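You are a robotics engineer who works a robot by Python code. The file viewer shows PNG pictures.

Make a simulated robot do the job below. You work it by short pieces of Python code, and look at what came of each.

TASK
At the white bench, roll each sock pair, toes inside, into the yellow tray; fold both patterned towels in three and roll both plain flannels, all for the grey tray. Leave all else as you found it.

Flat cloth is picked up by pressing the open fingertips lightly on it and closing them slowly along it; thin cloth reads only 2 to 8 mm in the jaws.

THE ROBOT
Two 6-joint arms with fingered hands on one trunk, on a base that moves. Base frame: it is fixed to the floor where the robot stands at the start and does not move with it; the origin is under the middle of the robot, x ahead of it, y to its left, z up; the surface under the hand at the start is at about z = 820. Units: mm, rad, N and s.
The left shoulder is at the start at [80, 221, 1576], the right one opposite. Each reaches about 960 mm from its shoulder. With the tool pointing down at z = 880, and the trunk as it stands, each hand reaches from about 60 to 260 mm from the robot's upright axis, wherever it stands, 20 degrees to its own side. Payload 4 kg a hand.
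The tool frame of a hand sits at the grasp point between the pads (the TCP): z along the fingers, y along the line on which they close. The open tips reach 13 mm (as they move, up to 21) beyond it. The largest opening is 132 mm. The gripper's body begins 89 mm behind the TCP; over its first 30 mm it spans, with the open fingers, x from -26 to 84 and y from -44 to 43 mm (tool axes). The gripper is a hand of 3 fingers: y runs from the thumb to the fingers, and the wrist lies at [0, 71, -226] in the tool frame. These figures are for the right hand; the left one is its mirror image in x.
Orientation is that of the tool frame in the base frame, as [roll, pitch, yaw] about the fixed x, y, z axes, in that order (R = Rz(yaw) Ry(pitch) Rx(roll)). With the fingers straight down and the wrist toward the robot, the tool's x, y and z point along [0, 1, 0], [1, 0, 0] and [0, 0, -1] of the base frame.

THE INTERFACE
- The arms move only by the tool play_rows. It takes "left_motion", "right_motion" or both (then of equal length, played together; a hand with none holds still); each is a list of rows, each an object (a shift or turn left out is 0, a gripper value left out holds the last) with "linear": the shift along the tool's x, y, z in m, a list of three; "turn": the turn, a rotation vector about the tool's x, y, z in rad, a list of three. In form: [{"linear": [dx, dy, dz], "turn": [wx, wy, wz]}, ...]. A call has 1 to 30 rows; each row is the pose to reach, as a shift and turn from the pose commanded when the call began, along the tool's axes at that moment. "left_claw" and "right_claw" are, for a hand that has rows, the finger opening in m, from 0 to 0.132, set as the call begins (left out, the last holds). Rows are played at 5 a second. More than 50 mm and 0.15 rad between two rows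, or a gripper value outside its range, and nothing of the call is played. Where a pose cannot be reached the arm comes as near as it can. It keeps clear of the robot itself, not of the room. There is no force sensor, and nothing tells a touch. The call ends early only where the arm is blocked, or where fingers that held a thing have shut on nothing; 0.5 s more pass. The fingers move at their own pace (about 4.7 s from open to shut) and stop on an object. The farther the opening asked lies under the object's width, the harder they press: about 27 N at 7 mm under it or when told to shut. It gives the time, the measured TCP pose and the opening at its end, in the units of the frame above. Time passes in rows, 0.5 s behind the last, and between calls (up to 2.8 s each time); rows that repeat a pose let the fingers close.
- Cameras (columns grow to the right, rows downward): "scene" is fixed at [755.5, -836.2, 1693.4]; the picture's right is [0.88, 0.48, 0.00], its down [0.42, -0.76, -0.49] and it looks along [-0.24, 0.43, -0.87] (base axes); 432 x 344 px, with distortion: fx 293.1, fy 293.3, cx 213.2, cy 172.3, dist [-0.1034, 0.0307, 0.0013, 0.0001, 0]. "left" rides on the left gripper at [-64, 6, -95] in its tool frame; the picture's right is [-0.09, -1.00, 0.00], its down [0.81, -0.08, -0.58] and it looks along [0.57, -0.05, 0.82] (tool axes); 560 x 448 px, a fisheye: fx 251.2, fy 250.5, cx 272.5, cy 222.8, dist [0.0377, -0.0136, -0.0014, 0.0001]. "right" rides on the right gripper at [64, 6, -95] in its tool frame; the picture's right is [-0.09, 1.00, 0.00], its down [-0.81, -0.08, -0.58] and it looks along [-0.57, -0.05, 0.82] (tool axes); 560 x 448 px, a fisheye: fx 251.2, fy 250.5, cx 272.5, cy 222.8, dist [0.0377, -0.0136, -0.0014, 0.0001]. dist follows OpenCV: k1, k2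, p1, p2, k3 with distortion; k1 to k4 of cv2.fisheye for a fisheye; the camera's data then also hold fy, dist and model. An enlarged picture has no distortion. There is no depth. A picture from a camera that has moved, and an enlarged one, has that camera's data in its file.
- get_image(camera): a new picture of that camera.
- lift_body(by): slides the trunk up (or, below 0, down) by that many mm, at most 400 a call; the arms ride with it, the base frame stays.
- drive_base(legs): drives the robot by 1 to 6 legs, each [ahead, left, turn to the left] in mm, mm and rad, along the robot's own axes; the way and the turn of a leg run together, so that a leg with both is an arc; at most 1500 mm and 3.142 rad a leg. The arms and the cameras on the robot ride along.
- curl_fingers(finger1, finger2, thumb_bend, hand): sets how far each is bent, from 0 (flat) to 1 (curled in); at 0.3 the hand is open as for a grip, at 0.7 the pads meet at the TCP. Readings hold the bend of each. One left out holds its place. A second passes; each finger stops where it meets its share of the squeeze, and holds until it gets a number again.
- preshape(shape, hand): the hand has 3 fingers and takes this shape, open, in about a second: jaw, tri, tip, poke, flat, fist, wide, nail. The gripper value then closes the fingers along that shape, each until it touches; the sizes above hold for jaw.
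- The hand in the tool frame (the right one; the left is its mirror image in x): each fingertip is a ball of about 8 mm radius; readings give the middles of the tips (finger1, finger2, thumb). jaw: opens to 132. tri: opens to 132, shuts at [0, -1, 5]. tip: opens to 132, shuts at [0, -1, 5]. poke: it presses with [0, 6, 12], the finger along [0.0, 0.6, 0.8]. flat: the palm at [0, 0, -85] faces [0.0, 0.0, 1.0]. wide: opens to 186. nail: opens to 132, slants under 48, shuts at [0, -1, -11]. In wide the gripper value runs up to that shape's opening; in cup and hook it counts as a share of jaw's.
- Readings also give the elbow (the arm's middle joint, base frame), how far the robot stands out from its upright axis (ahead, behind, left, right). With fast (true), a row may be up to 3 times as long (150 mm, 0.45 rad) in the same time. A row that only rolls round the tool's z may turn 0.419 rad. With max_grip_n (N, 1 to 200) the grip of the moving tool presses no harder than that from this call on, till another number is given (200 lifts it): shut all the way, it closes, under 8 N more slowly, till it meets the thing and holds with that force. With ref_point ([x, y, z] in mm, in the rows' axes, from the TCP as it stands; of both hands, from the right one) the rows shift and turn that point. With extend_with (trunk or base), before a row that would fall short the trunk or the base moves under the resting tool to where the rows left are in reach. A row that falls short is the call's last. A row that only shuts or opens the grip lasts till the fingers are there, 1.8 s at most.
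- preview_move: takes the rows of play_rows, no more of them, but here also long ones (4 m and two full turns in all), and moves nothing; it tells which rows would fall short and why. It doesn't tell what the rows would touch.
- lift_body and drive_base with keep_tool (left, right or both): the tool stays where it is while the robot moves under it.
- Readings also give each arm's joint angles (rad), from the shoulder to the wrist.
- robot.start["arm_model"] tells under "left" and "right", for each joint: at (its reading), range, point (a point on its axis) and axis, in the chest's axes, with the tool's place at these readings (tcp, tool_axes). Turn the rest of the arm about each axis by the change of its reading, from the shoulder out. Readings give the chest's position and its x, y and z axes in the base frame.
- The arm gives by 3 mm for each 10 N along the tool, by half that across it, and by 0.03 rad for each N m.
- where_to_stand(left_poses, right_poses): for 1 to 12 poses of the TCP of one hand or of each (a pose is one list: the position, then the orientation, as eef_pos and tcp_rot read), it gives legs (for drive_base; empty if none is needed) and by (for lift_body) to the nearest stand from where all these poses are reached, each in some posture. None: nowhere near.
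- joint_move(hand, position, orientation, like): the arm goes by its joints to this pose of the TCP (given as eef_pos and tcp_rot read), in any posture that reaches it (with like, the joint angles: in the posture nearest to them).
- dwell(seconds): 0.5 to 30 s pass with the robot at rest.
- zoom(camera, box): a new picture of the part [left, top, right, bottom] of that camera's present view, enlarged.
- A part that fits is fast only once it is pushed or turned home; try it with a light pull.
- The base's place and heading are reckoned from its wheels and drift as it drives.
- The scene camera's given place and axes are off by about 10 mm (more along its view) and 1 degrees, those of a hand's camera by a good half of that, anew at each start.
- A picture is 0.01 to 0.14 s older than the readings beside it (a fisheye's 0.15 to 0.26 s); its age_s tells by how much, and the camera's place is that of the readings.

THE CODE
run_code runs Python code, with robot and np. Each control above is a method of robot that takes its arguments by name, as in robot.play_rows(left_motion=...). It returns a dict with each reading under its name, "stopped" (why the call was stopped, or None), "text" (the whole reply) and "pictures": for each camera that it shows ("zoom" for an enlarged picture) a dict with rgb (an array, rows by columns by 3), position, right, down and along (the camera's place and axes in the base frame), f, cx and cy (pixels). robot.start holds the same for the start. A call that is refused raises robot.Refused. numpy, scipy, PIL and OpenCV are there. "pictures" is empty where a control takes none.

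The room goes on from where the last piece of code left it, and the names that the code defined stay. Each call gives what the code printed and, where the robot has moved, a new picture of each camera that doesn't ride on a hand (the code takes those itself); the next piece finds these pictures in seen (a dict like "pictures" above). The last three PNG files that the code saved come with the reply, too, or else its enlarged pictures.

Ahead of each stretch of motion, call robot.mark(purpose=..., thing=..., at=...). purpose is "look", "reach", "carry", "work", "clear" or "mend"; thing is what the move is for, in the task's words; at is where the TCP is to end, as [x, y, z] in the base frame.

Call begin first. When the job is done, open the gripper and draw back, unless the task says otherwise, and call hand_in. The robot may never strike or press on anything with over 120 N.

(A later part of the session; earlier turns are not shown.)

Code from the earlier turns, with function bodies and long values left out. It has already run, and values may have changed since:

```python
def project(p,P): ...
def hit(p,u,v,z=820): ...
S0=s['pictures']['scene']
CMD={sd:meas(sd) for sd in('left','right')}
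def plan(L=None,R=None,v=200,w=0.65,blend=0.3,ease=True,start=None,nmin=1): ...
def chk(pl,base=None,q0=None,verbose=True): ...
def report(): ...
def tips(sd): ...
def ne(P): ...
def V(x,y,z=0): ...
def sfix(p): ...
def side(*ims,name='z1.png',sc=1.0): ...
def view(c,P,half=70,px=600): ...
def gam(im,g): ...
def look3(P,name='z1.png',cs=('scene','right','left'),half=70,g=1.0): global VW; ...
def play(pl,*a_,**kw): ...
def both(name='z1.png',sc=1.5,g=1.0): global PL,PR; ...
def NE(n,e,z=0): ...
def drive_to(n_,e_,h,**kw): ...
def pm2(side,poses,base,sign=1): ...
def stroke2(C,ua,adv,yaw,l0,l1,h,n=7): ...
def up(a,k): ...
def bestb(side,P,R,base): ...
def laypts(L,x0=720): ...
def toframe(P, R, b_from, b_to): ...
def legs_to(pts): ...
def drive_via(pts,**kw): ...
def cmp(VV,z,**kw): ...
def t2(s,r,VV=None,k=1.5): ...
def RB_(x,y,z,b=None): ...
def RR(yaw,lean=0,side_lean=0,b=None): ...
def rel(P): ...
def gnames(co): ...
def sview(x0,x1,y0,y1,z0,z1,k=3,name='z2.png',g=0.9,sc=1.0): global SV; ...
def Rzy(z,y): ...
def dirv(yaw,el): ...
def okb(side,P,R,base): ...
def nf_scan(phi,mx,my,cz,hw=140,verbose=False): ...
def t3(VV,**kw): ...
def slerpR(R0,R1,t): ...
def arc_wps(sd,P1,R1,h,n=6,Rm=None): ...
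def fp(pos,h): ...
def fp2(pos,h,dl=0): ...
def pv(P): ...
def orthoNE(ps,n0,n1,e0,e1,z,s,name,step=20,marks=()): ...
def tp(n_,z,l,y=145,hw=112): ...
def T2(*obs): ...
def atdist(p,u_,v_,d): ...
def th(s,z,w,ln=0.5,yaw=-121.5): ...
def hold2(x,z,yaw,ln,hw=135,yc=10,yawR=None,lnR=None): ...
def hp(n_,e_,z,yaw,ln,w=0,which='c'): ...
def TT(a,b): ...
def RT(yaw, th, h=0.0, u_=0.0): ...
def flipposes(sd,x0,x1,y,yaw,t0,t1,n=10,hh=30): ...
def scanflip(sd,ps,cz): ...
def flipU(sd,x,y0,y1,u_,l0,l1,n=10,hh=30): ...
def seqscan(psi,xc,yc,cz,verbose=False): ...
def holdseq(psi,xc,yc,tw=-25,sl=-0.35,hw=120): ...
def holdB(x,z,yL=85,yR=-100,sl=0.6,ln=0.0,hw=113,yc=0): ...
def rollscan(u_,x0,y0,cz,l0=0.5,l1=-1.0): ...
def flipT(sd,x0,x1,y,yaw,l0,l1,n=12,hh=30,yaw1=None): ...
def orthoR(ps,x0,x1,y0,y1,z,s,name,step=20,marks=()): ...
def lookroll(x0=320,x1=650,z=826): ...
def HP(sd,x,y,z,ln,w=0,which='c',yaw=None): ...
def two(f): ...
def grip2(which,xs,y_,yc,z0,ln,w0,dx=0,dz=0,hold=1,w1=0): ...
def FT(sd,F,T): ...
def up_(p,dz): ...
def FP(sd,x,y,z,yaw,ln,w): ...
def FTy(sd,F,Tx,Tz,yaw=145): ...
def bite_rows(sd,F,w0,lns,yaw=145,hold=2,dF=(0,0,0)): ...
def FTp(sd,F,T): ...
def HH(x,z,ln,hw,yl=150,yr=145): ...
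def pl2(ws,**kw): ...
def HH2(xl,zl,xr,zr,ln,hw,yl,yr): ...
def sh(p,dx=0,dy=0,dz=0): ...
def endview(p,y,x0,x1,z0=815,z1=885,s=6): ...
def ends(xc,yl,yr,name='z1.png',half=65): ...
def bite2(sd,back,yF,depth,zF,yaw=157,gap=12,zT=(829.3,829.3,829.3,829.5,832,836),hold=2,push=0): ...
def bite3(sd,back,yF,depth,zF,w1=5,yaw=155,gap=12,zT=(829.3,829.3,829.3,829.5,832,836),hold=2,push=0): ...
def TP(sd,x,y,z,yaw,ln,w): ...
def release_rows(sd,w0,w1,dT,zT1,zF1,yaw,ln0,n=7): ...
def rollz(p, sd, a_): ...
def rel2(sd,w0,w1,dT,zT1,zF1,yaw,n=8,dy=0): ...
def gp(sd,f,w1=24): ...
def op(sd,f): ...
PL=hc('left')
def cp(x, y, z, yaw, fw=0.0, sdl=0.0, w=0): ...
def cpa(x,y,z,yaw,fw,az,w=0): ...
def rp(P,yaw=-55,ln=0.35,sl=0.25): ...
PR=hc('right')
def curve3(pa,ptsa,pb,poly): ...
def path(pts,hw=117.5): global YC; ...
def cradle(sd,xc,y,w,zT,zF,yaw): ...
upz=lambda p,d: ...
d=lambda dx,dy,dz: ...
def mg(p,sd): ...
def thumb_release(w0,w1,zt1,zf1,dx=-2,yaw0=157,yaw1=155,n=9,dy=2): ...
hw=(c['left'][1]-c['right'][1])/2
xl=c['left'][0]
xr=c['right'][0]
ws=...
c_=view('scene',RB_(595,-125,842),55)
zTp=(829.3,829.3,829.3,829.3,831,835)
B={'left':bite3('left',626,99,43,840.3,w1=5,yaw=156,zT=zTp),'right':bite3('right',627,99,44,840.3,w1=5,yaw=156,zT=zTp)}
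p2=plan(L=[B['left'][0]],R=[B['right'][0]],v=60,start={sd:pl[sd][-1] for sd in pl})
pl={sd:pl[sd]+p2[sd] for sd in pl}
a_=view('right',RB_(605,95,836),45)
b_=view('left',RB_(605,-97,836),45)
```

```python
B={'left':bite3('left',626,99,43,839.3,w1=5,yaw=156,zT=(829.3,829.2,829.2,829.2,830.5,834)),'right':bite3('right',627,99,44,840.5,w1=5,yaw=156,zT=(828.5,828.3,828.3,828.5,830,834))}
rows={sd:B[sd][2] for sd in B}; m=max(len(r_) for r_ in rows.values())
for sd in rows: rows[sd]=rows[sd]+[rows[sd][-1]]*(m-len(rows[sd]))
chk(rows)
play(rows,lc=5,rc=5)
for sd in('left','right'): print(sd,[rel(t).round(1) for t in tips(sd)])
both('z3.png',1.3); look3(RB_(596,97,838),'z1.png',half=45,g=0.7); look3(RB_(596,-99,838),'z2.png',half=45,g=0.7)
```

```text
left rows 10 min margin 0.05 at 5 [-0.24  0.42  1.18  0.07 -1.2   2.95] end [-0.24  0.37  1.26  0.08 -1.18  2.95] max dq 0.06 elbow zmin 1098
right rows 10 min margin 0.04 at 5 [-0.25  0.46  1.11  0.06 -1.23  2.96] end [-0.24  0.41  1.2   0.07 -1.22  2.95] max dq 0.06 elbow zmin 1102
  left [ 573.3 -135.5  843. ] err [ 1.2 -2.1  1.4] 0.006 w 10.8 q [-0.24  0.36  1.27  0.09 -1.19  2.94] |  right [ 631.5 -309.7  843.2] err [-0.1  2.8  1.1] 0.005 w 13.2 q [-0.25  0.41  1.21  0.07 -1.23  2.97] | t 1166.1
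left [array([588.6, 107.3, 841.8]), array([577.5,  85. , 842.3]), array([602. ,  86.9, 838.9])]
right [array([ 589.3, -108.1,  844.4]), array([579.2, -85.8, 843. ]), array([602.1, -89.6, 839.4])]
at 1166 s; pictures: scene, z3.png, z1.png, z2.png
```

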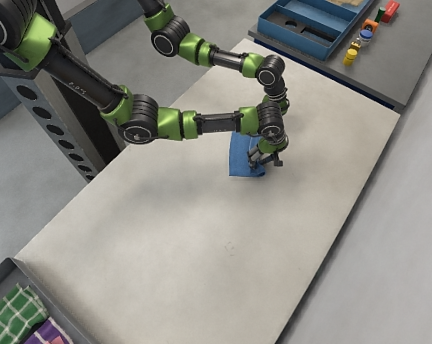

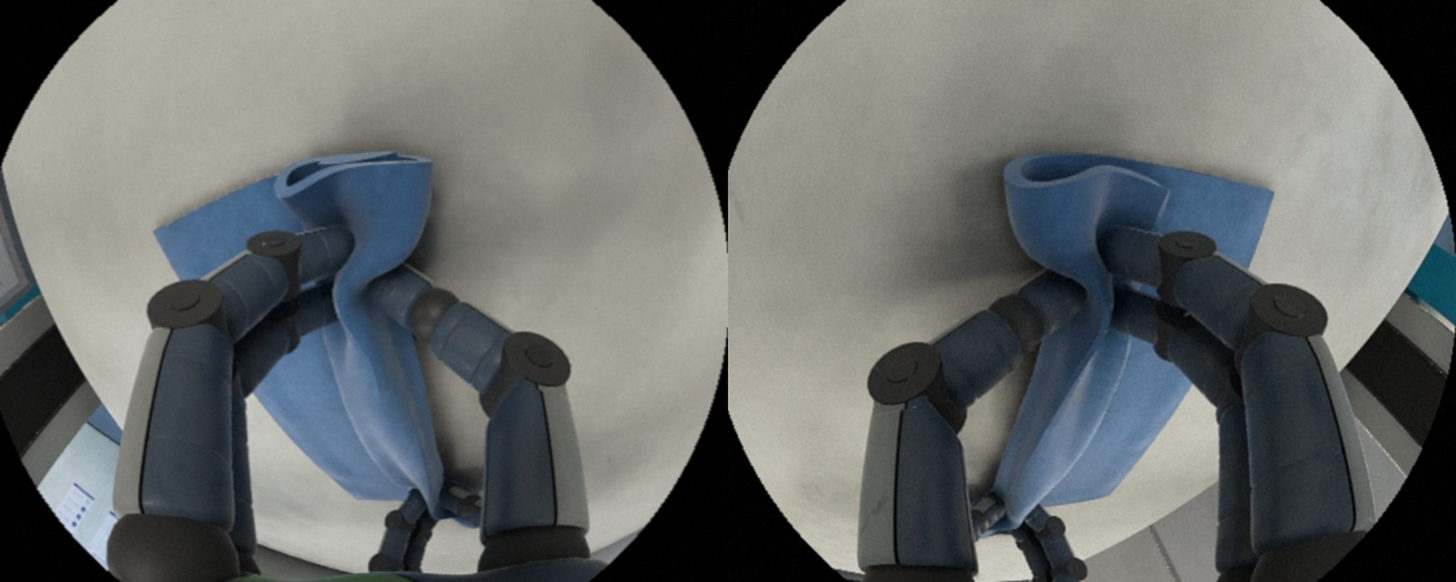

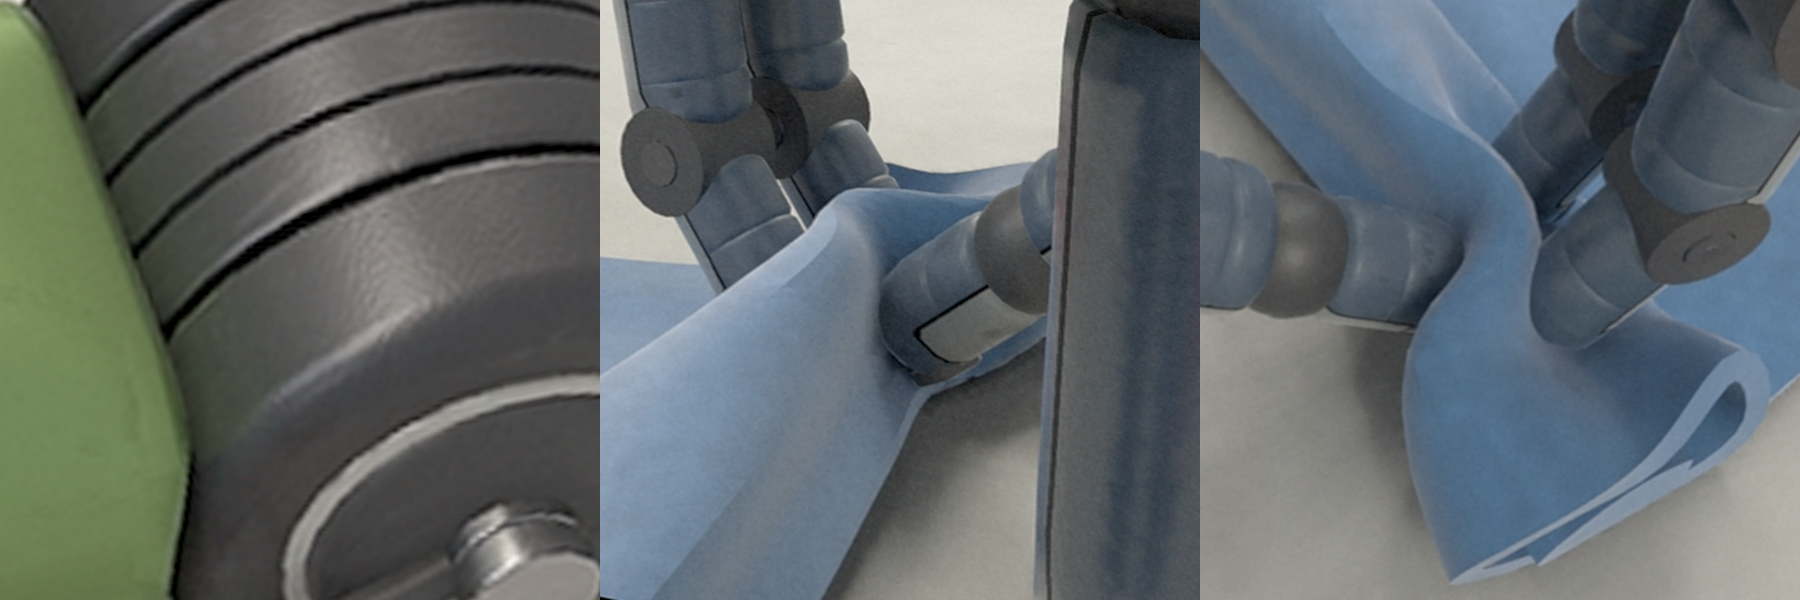

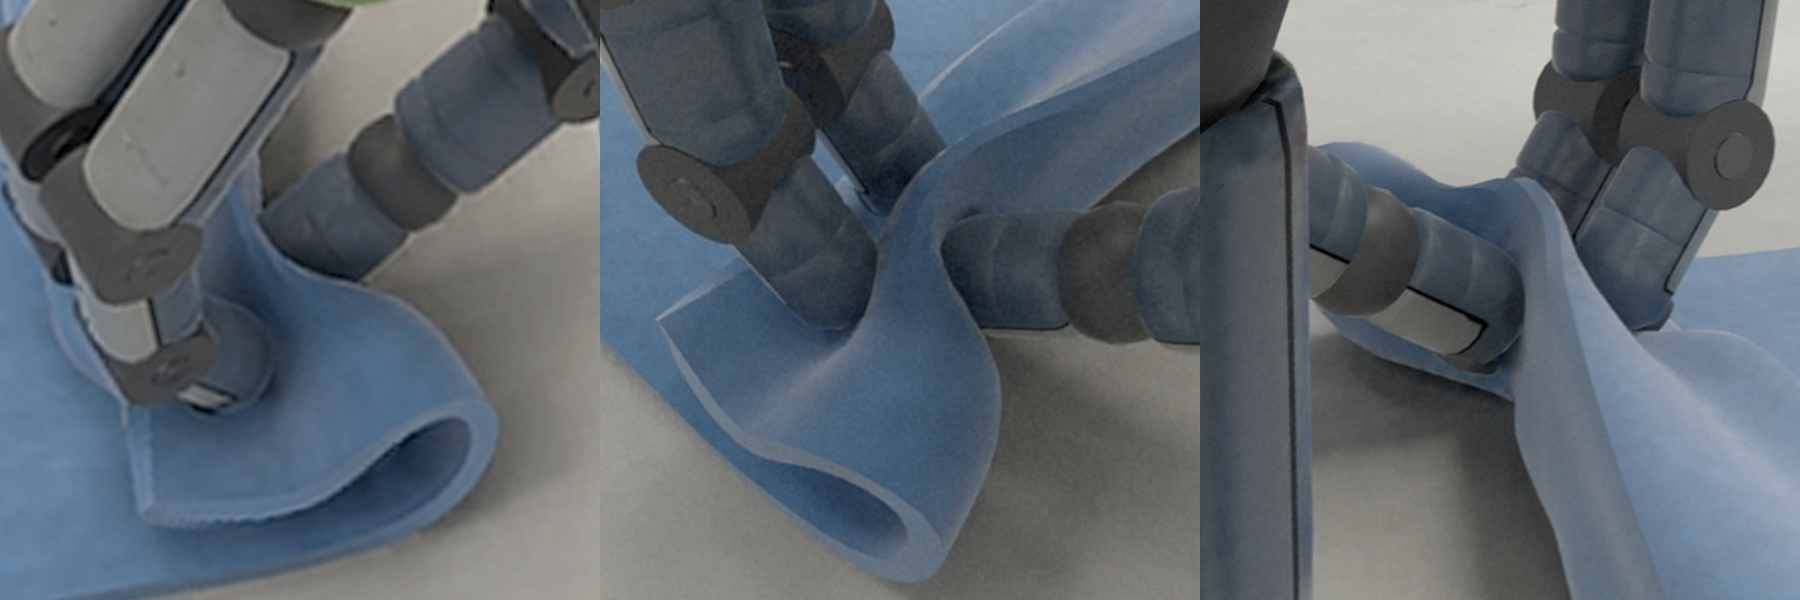

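```python
c={sd:rel(CMD[sd][0]+CMD[sd][1]@V(0,0,5)) for sd in CMD}; print(c)
hw=(c['left'][1]-c['right'][1])/2; xl=c['left'][0]; xr=c['right'][0]
ws=[HH2(xl+dx,z,xr+dx,z,ln,hw,yw_,yw_) for dx,z,ln,yw_ in[(-2,850,.05,156),(-17,861,.42,155),(-38,859,.7,154),(-55,852,.76,154),(-62,847.5,.68,154)]]
pl=pl2(ws,v=50,w=.42); chk(pl)
robot.mark(purpose='work',thing='blue flannel',at=[float(v) for v in ws[-1][0][0]])
play(pl)
for sd in('left','right'): print(sd,[rel(t).round(1) for t in tips(sd)])
look3(RB_(545,-122,840),'z1.png',half=55,g=0.7); VWr=VW
look3(RB_(545,118,840),'z2.png',half=55,g=0.7); VWl=VW
look3(RB_(540,-1,838),'z3.png',half=80,g=0.7); VWm=VW
```

```text
{'left': array([592.29620958,  93.86106083, 836.71162791]), 'right': array([592.14335637, -95.92911547, 837.3255814 ])}
left rows 18 min margin 0.06 at 0 [-0.24  0.36  1.27  0.09 -1.18  2.95] end [-0.14 -0.27  1.72  1.33 -0.32  1.77] max dq 0.36 elbow zmin 1057
right rows 18 min margin 0.05 at 0 [-0.24  0.4   1.22  0.07 -1.21  2.95] end [-0.14 -0.27  1.72  1.33 -0.32  1.76] max dq 0.36 elbow zmin 1057
  left [ 509.9 -154.3  851.4] err [ 1. -2.  0.] 0.006 w 10.1 q [-0.14 -0.27  1.72  1.35 -0.32  1.75] |  right [ 569.6 -333.4  851. ] err [ 0.3  1.8 -0.4] 0.005 w 12.0 q [-0.15 -0.27  1.72  1.32 -0.31  1.78] | t 1170.4
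left [array([528.6, 105.5, 843.2]), array([517.8,  84.8, 842.1]), array([536.1,  88.5, 855.8])]
right [array([ 529.5, -108.5,  844.2]), array([517.7, -87.8, 843.6]), array([537.3, -91.7, 855.8])]
at 1170 s; pictures: scene, z1.png, z2.png, z3.png
```

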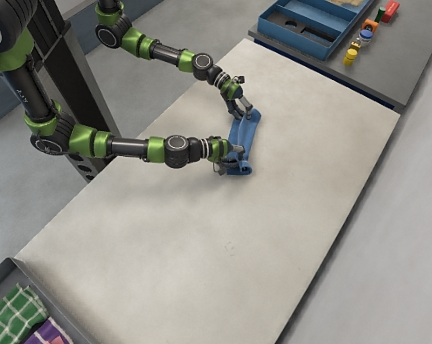

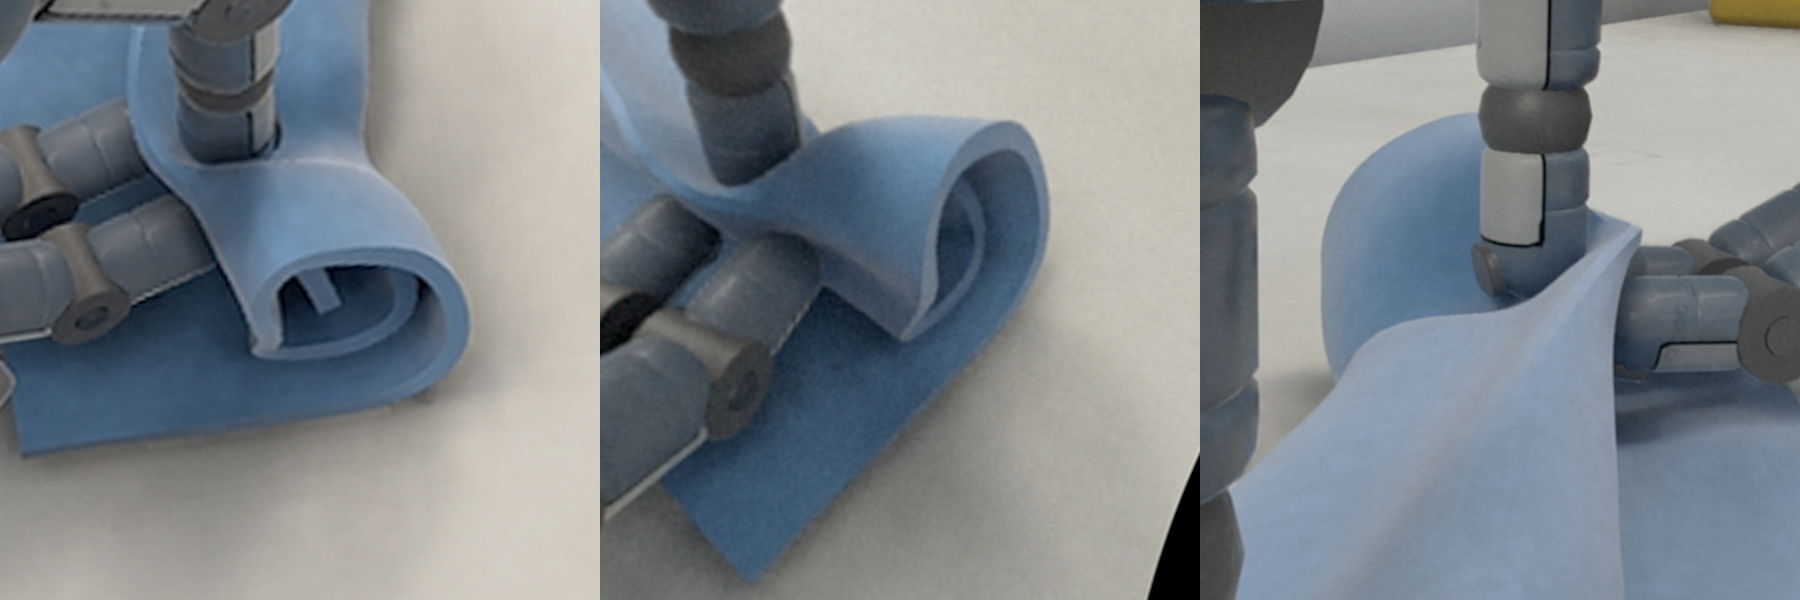

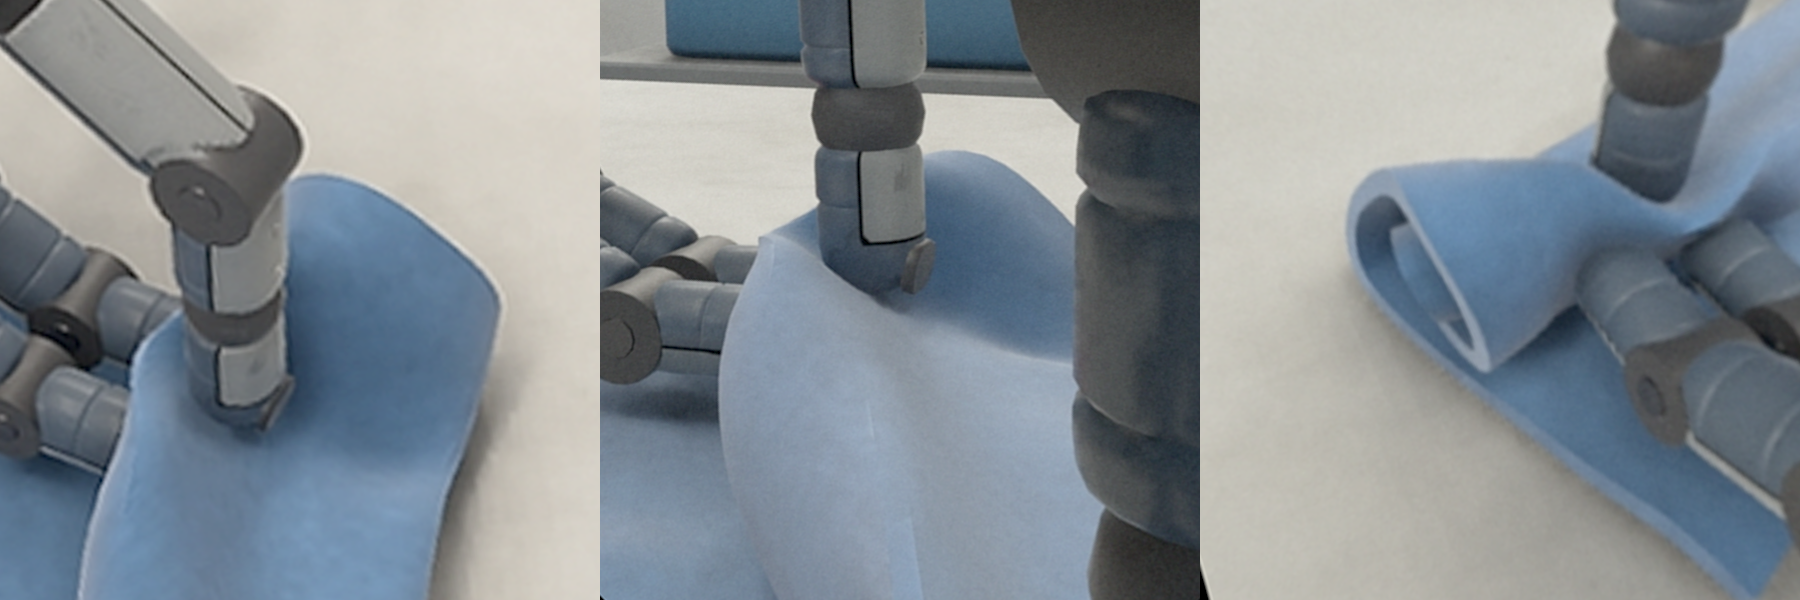

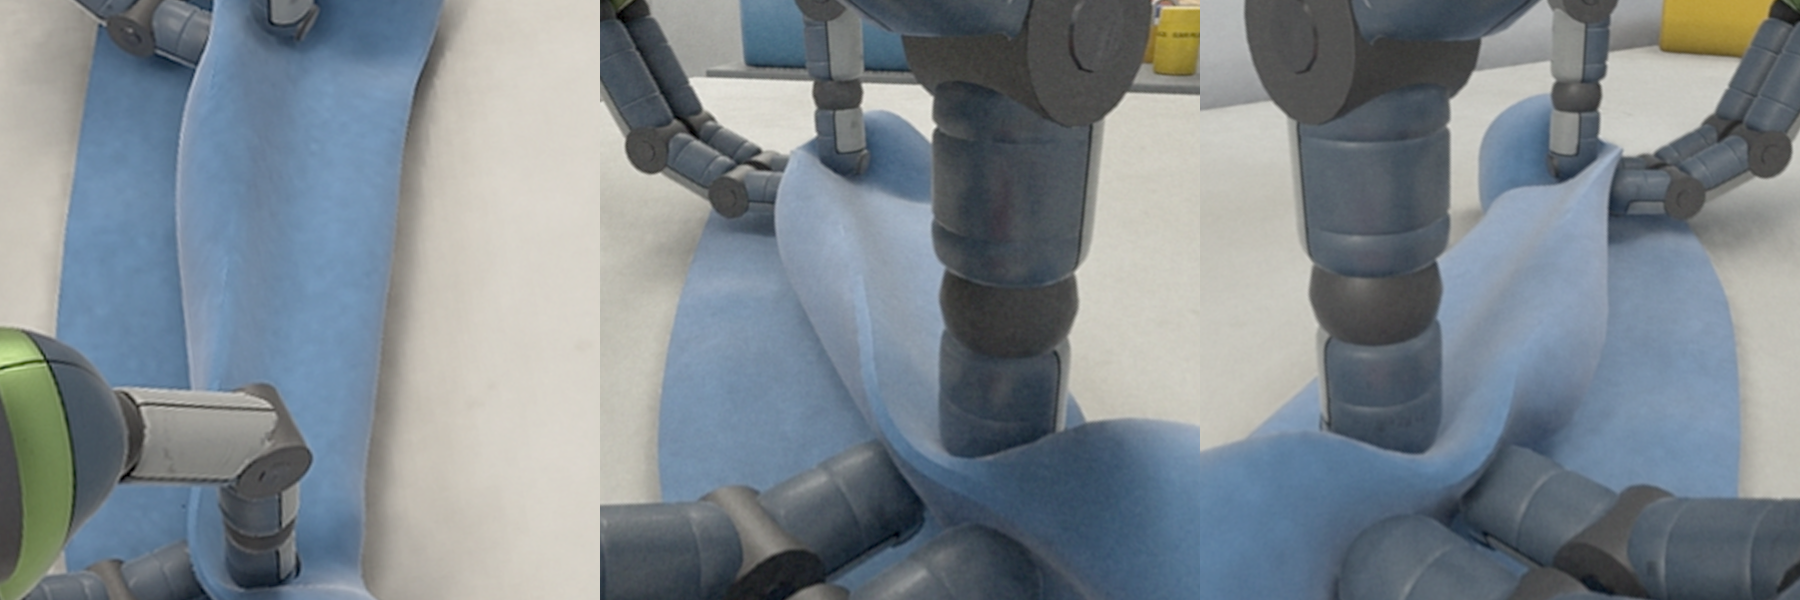

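```python
robot.mark(purpose='carry',thing='blue flannel roll',at=[float(v) for v in NE(420,-1120,865)])
ws=[HH(537,870,.62,hw,154,154),HH(555,915,.55,hw,154,154)]
pl=pl2(ws,v=70,w=.3); chk(pl); play(pl)
look3(RB_(560,-122,895),'z1.png',half=70,g=0.7)
look3(RB_(560,118,895),'z2.png',half=70,g=0.7)
look3(RB_(555,-1,890),'z3.png',half=100,g=0.7)
```

```text
left rows 8 min margin 0.44 at 7 [-0.15 -0.18  1.91  0.56 -0.57  2.56] end [-0.15 -0.18  1.91  0.56 -0.57  2.56] max dq 0.20 elbow zmin 1058
right rows 8 min margin 0.45 at 7 [-0.15 -0.18  1.91  0.56 -0.57  2.56] end [-0.15 -0.18  1.91  0.56 -0.57  2.56] max dq 0.20 elbow zmin 1058
  left [ 534.  -146.   919.2] err [ 1.1 -1.4 -0.1] 0.008 w 9.6 q [-0.14 -0.18  1.91  0.58 -0.57  2.54] |  right [ 592.9 -324.8  918.7] err [-0.4  2.2 -0.6] 0.005 w 12.0 q [-0.16 -0.18  1.91  0.54 -0.57  2.58] | t 1172.5
at 1173 s; pictures: scene, z1.png, z2.png, z3.png
```

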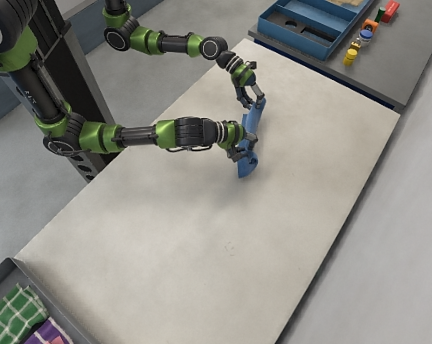

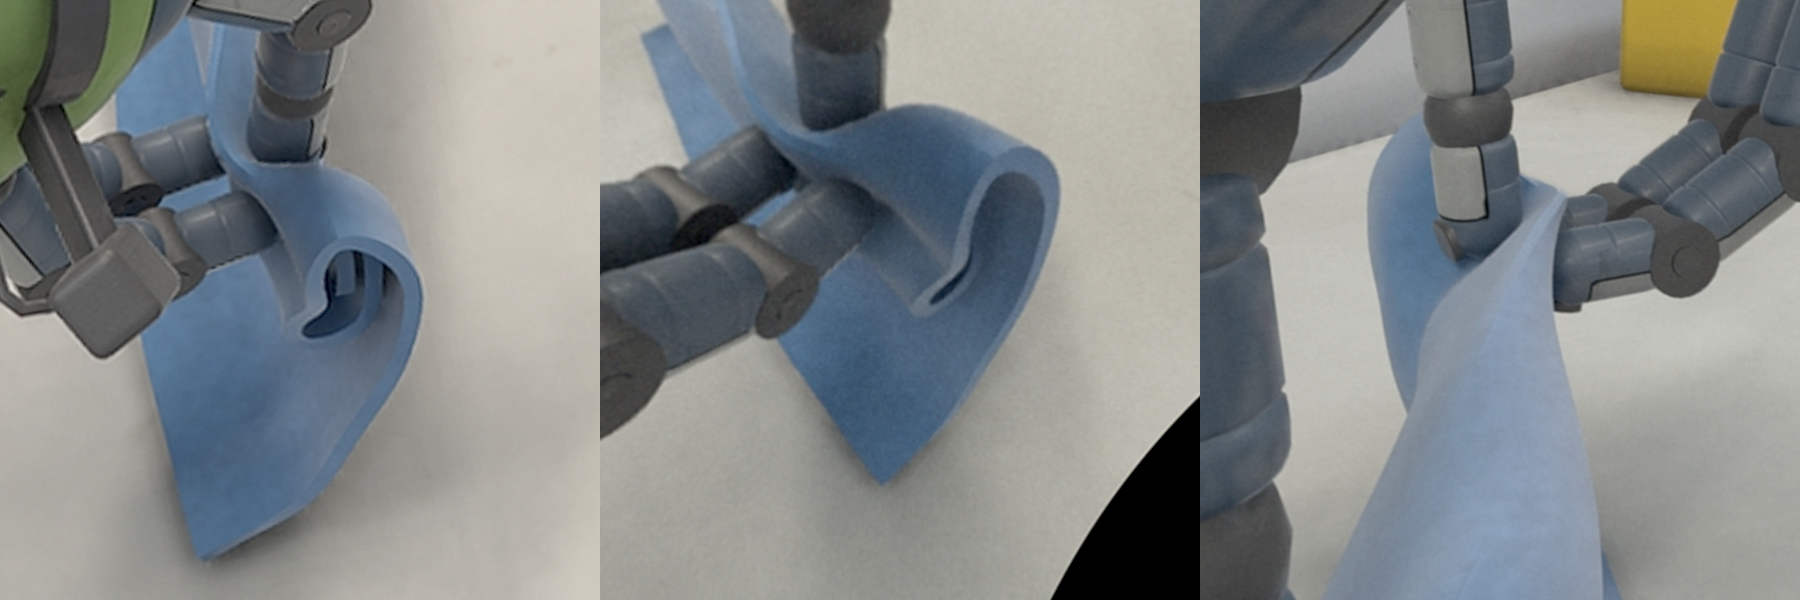

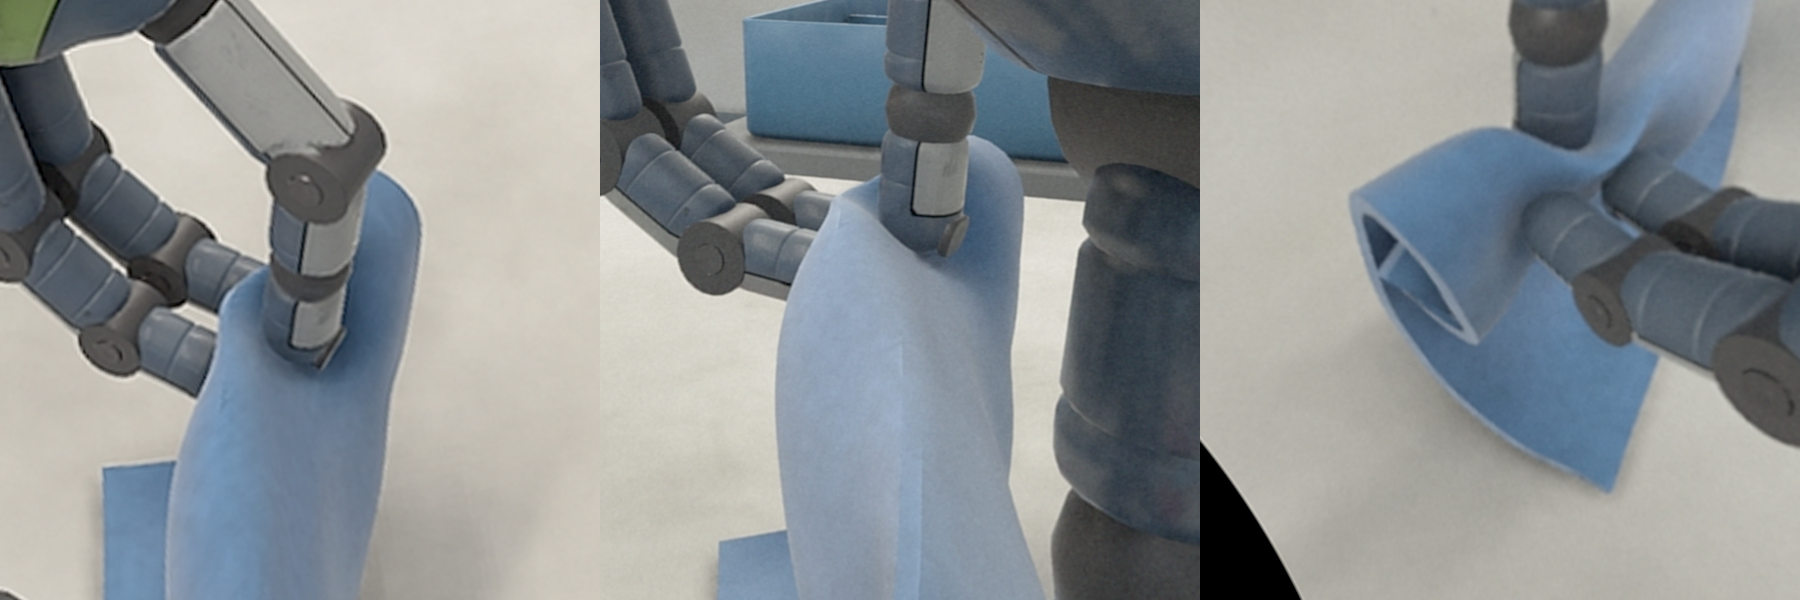

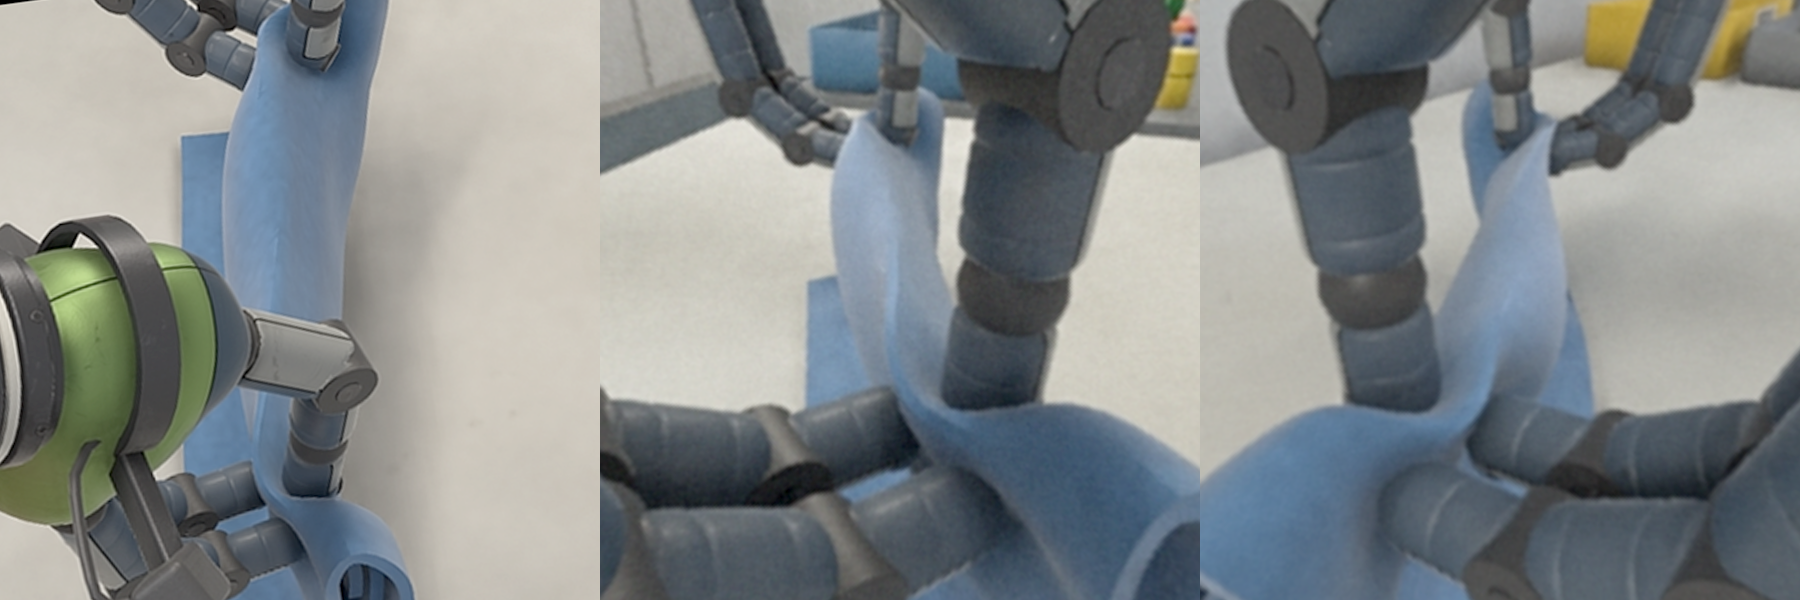

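```python
pl=pl2([HH(548,1052,.55,hw,154,154)],v=130,w=.3); chk(pl); play(pl)
both('z1.png',1.5,0.8)
s0=sfix(S0)
for uv in[(0,122),(80,62),(165,2)]: print(ne(hit(s0,*uv,z=0)))
a_=view('left',NE(-300,-1150,100),900,px=800); side(gam(a_['rgb'],.7),name='z2.png')
for P in [NE(-100,-1120,0),NE(-400,-1120,0),NE(-400,-1420,0),NE(-400,-800,0)]: print(project(a_,P[None]).round(),project(PL,P[None]).round())
```

```text
left rows 8 min margin 0.17 at 7 [-0.15 -0.1   2.25  0.35 -0.95  2.83] end [-0.15 -0.1   2.25  0.35 -0.95  2.83] max dq 0.07 elbow zmin 1057
right rows 8 min margin 0.17 at 7 [-0.15 -0.1   2.25  0.36 -0.95  2.83] end [-0.15 -0.1   2.25  0.36 -0.95  2.83] max dq 0.07 elbow zmin 1057
  left [ 527.1 -148.8 1055.7] err [ 0.8 -2.  -0.6] 0.008 w 9.6 q [-0.15 -0.11  2.25  0.37 -0.94  2.82] |  right [ 586.8 -327.1 1055.3] err [ 0.1  2.1 -1. ] 0.005 w 12.0 q [-0.16 -0.1   2.25  0.35 -0.95  2.84] | t 1174.6
[-1346.  -609.]
[-1343.   218.]
[-1349.  1349.]
[[332. 474.]] [[ 68. 299.]]
[[442. 425.]] [[ 29. 310.]]
[[372. 367.]] [[ 52. 337.]]
[[534. 504.]] [[  1. 272.]]
at 1176 s; pictures: scene, z1.png, z2.png
```

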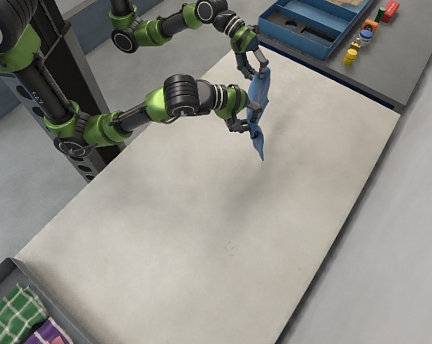

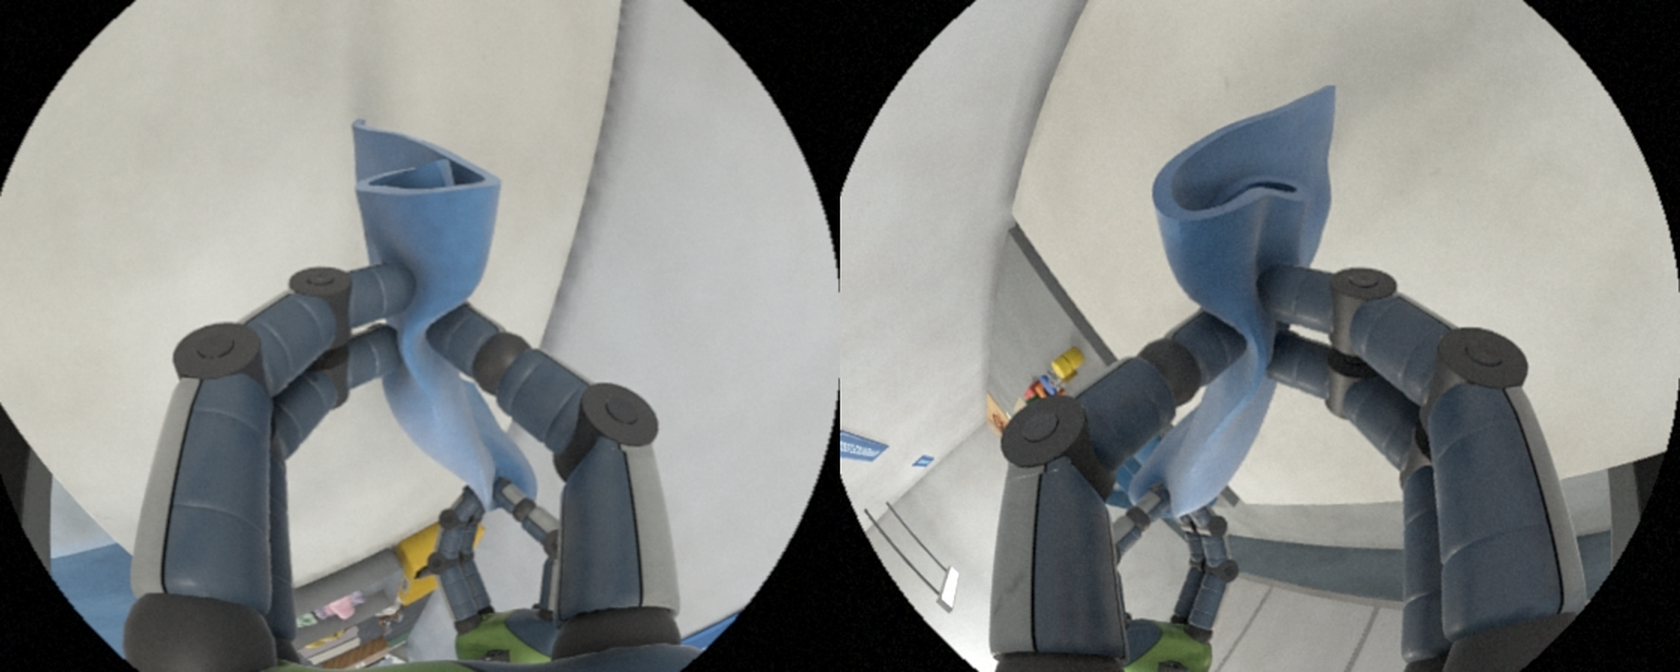

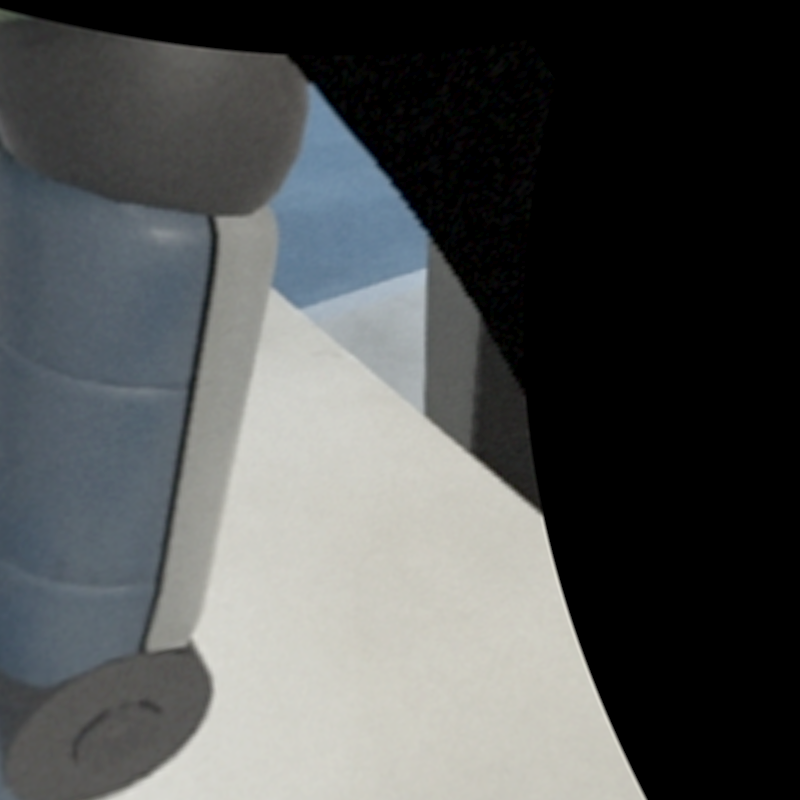

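```python
drive_via([(-25,-650,0.10),(-150,-1112,-0.14)])
report()
both('z1.png',1.5); orthoR([PL,PR],400,900,-240,240,836,1.8,'z2.png')
```

```text
drive None [-311.7, -1106.9, -0.125] [ -155. -1140.] 1182.4
  left [  241.5 -1082.7  1056.1] err [0. 0. 0.] 0.000 w 9.6 q [-0.15 -0.11  2.26  0.37 -0.94  2.82] |  right [  218.1 -1269.5  1055.7] err [0. 0. 0.] 0.000 w 9.1 q [-0.16 -0.1   2.25  0.35 -0.95  2.84] | t 1182.4
at 1183 s; pictures: scene, z1.png, z2.png
```

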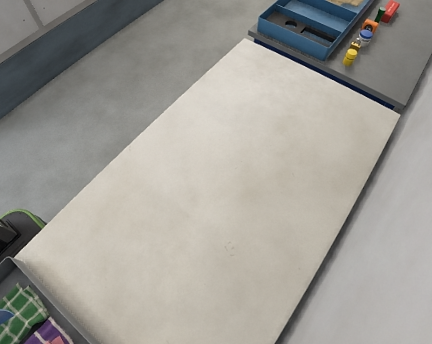

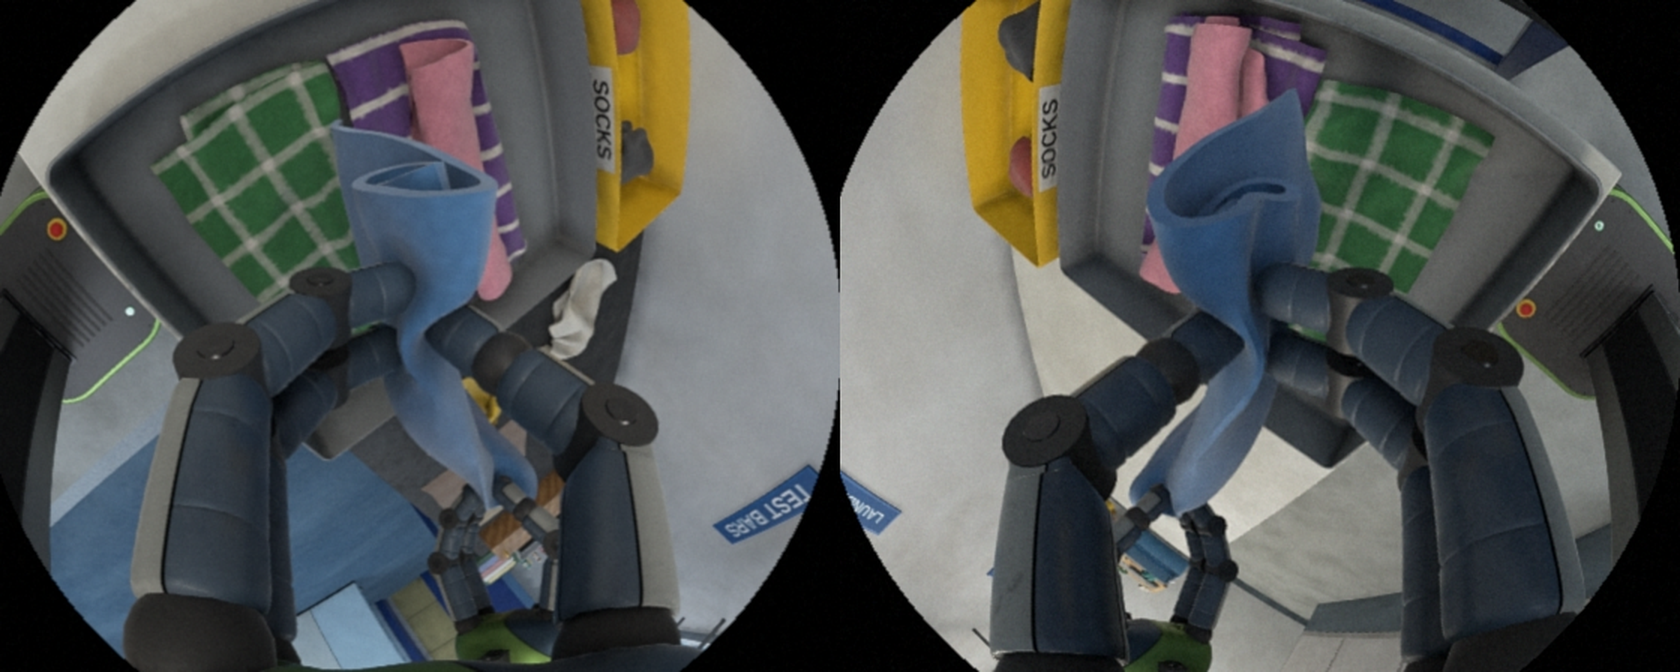

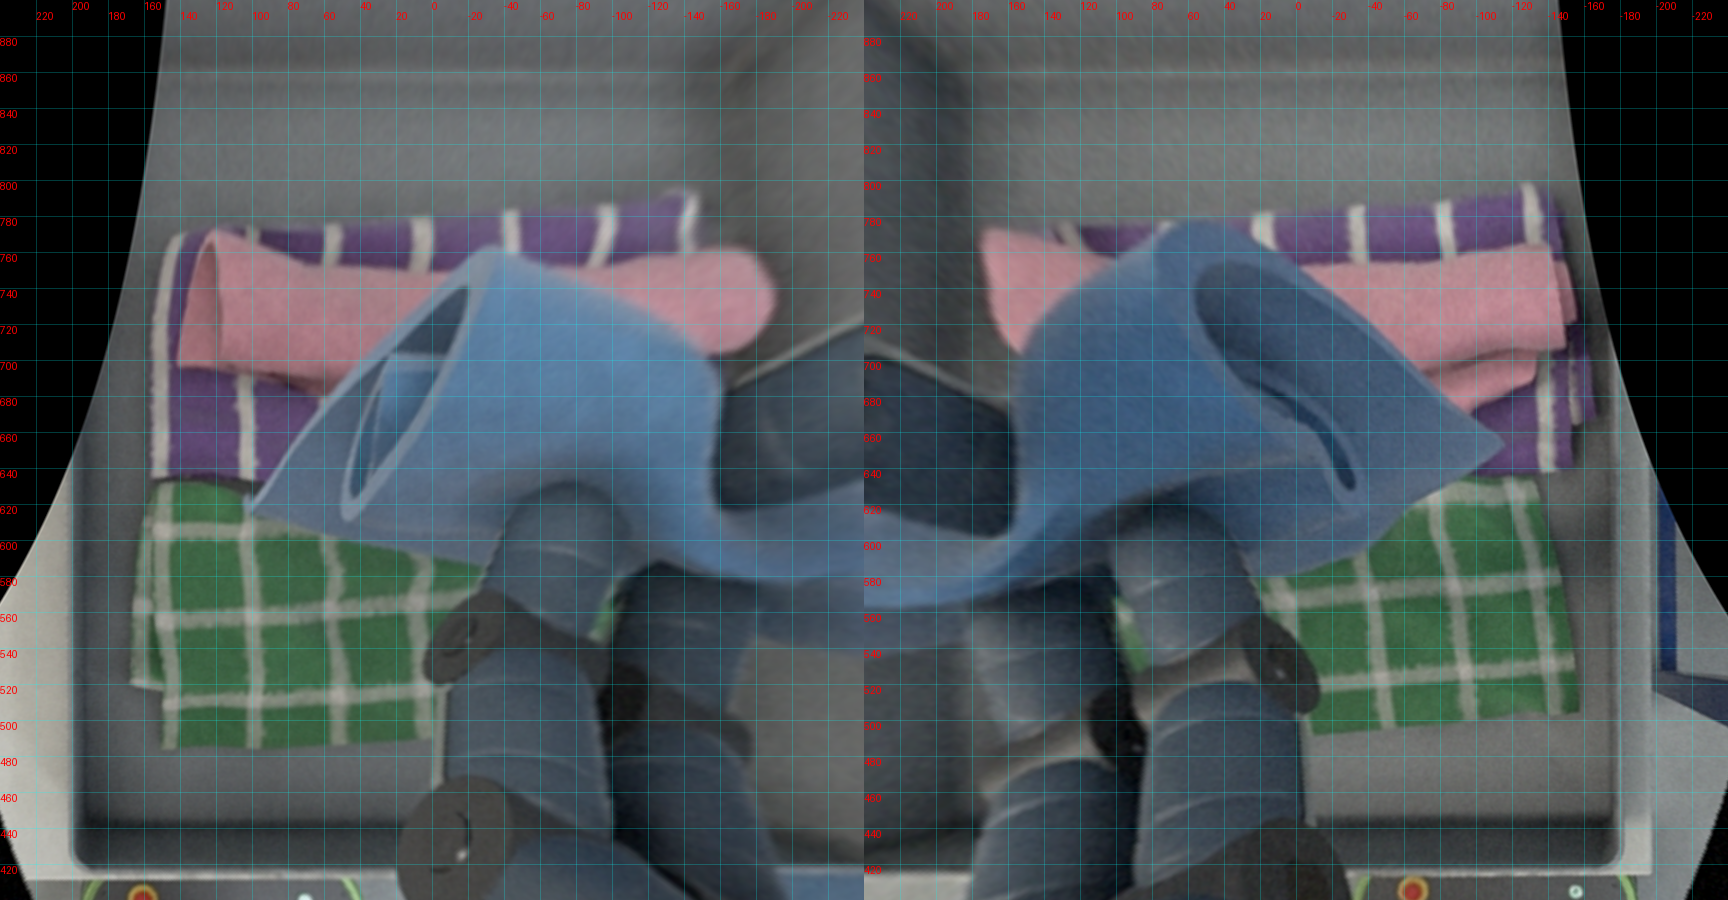

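```python
YC=5
ws=[HH(500,1005,.55,hw,153,153),HH(497,980,.55,hw,153,153),HH(522,955,.55,hw,154,154),HH(555,928,.55,hw,155,155),HH(586,901,.55,hw,156,156),HH(603,884,.55,hw,156,156)]
pl=pl2(ws,v=90,w=.3); chk(pl)
robot.mark(purpose='carry',thing='blue flannel roll',at=[float(v) for v in RB_(560,100,858)])
play(pl)
both('z1.png',1.5); orthoR([PL,PR],460,700,-200,200,836,2.1,'z2.png')
a_=view('left',RB_(590,120,860),70); b_=view('right',RB_(590,-115,860),70); c_=view('left',RB_(590,5,855),80); side(gam(a_['rgb'],.7),gam(c_['rgb'],.7),gam(b_['rgb'],.7),name='z3.png')
```

```text
left rows 16 min margin 0.18 at 0 [-0.16 -0.11  2.25  0.37 -0.93  2.82] end [-0.13 -0.06  1.7   0.61 -0.48  2.49] max dq 0.06 elbow zmin 1057
right rows 16 min margin 0.18 at 0 [-0.15 -0.11  2.25  0.36 -0.94  2.83] end [-0.16 -0.06  1.7   0.57 -0.47  2.54] max dq 0.06 elbow zmin 1057
  left [  296.9 -1082.4   887.8] err [ 0.1 -0.8 -0.5] 0.004 w 9.6 q [-0.13 -0.07  1.71  0.62 -0.49  2.48] |  right [  273.  -1269.3   888.1] err [ 0.1  2.7 -0.2] 0.006 w 7.4 q [-0.17 -0.06  1.7   0.56 -0.47  2.55] | t 1186.7
at 1187 s; pictures: scene, z1.png, z2.png, z3.png
```

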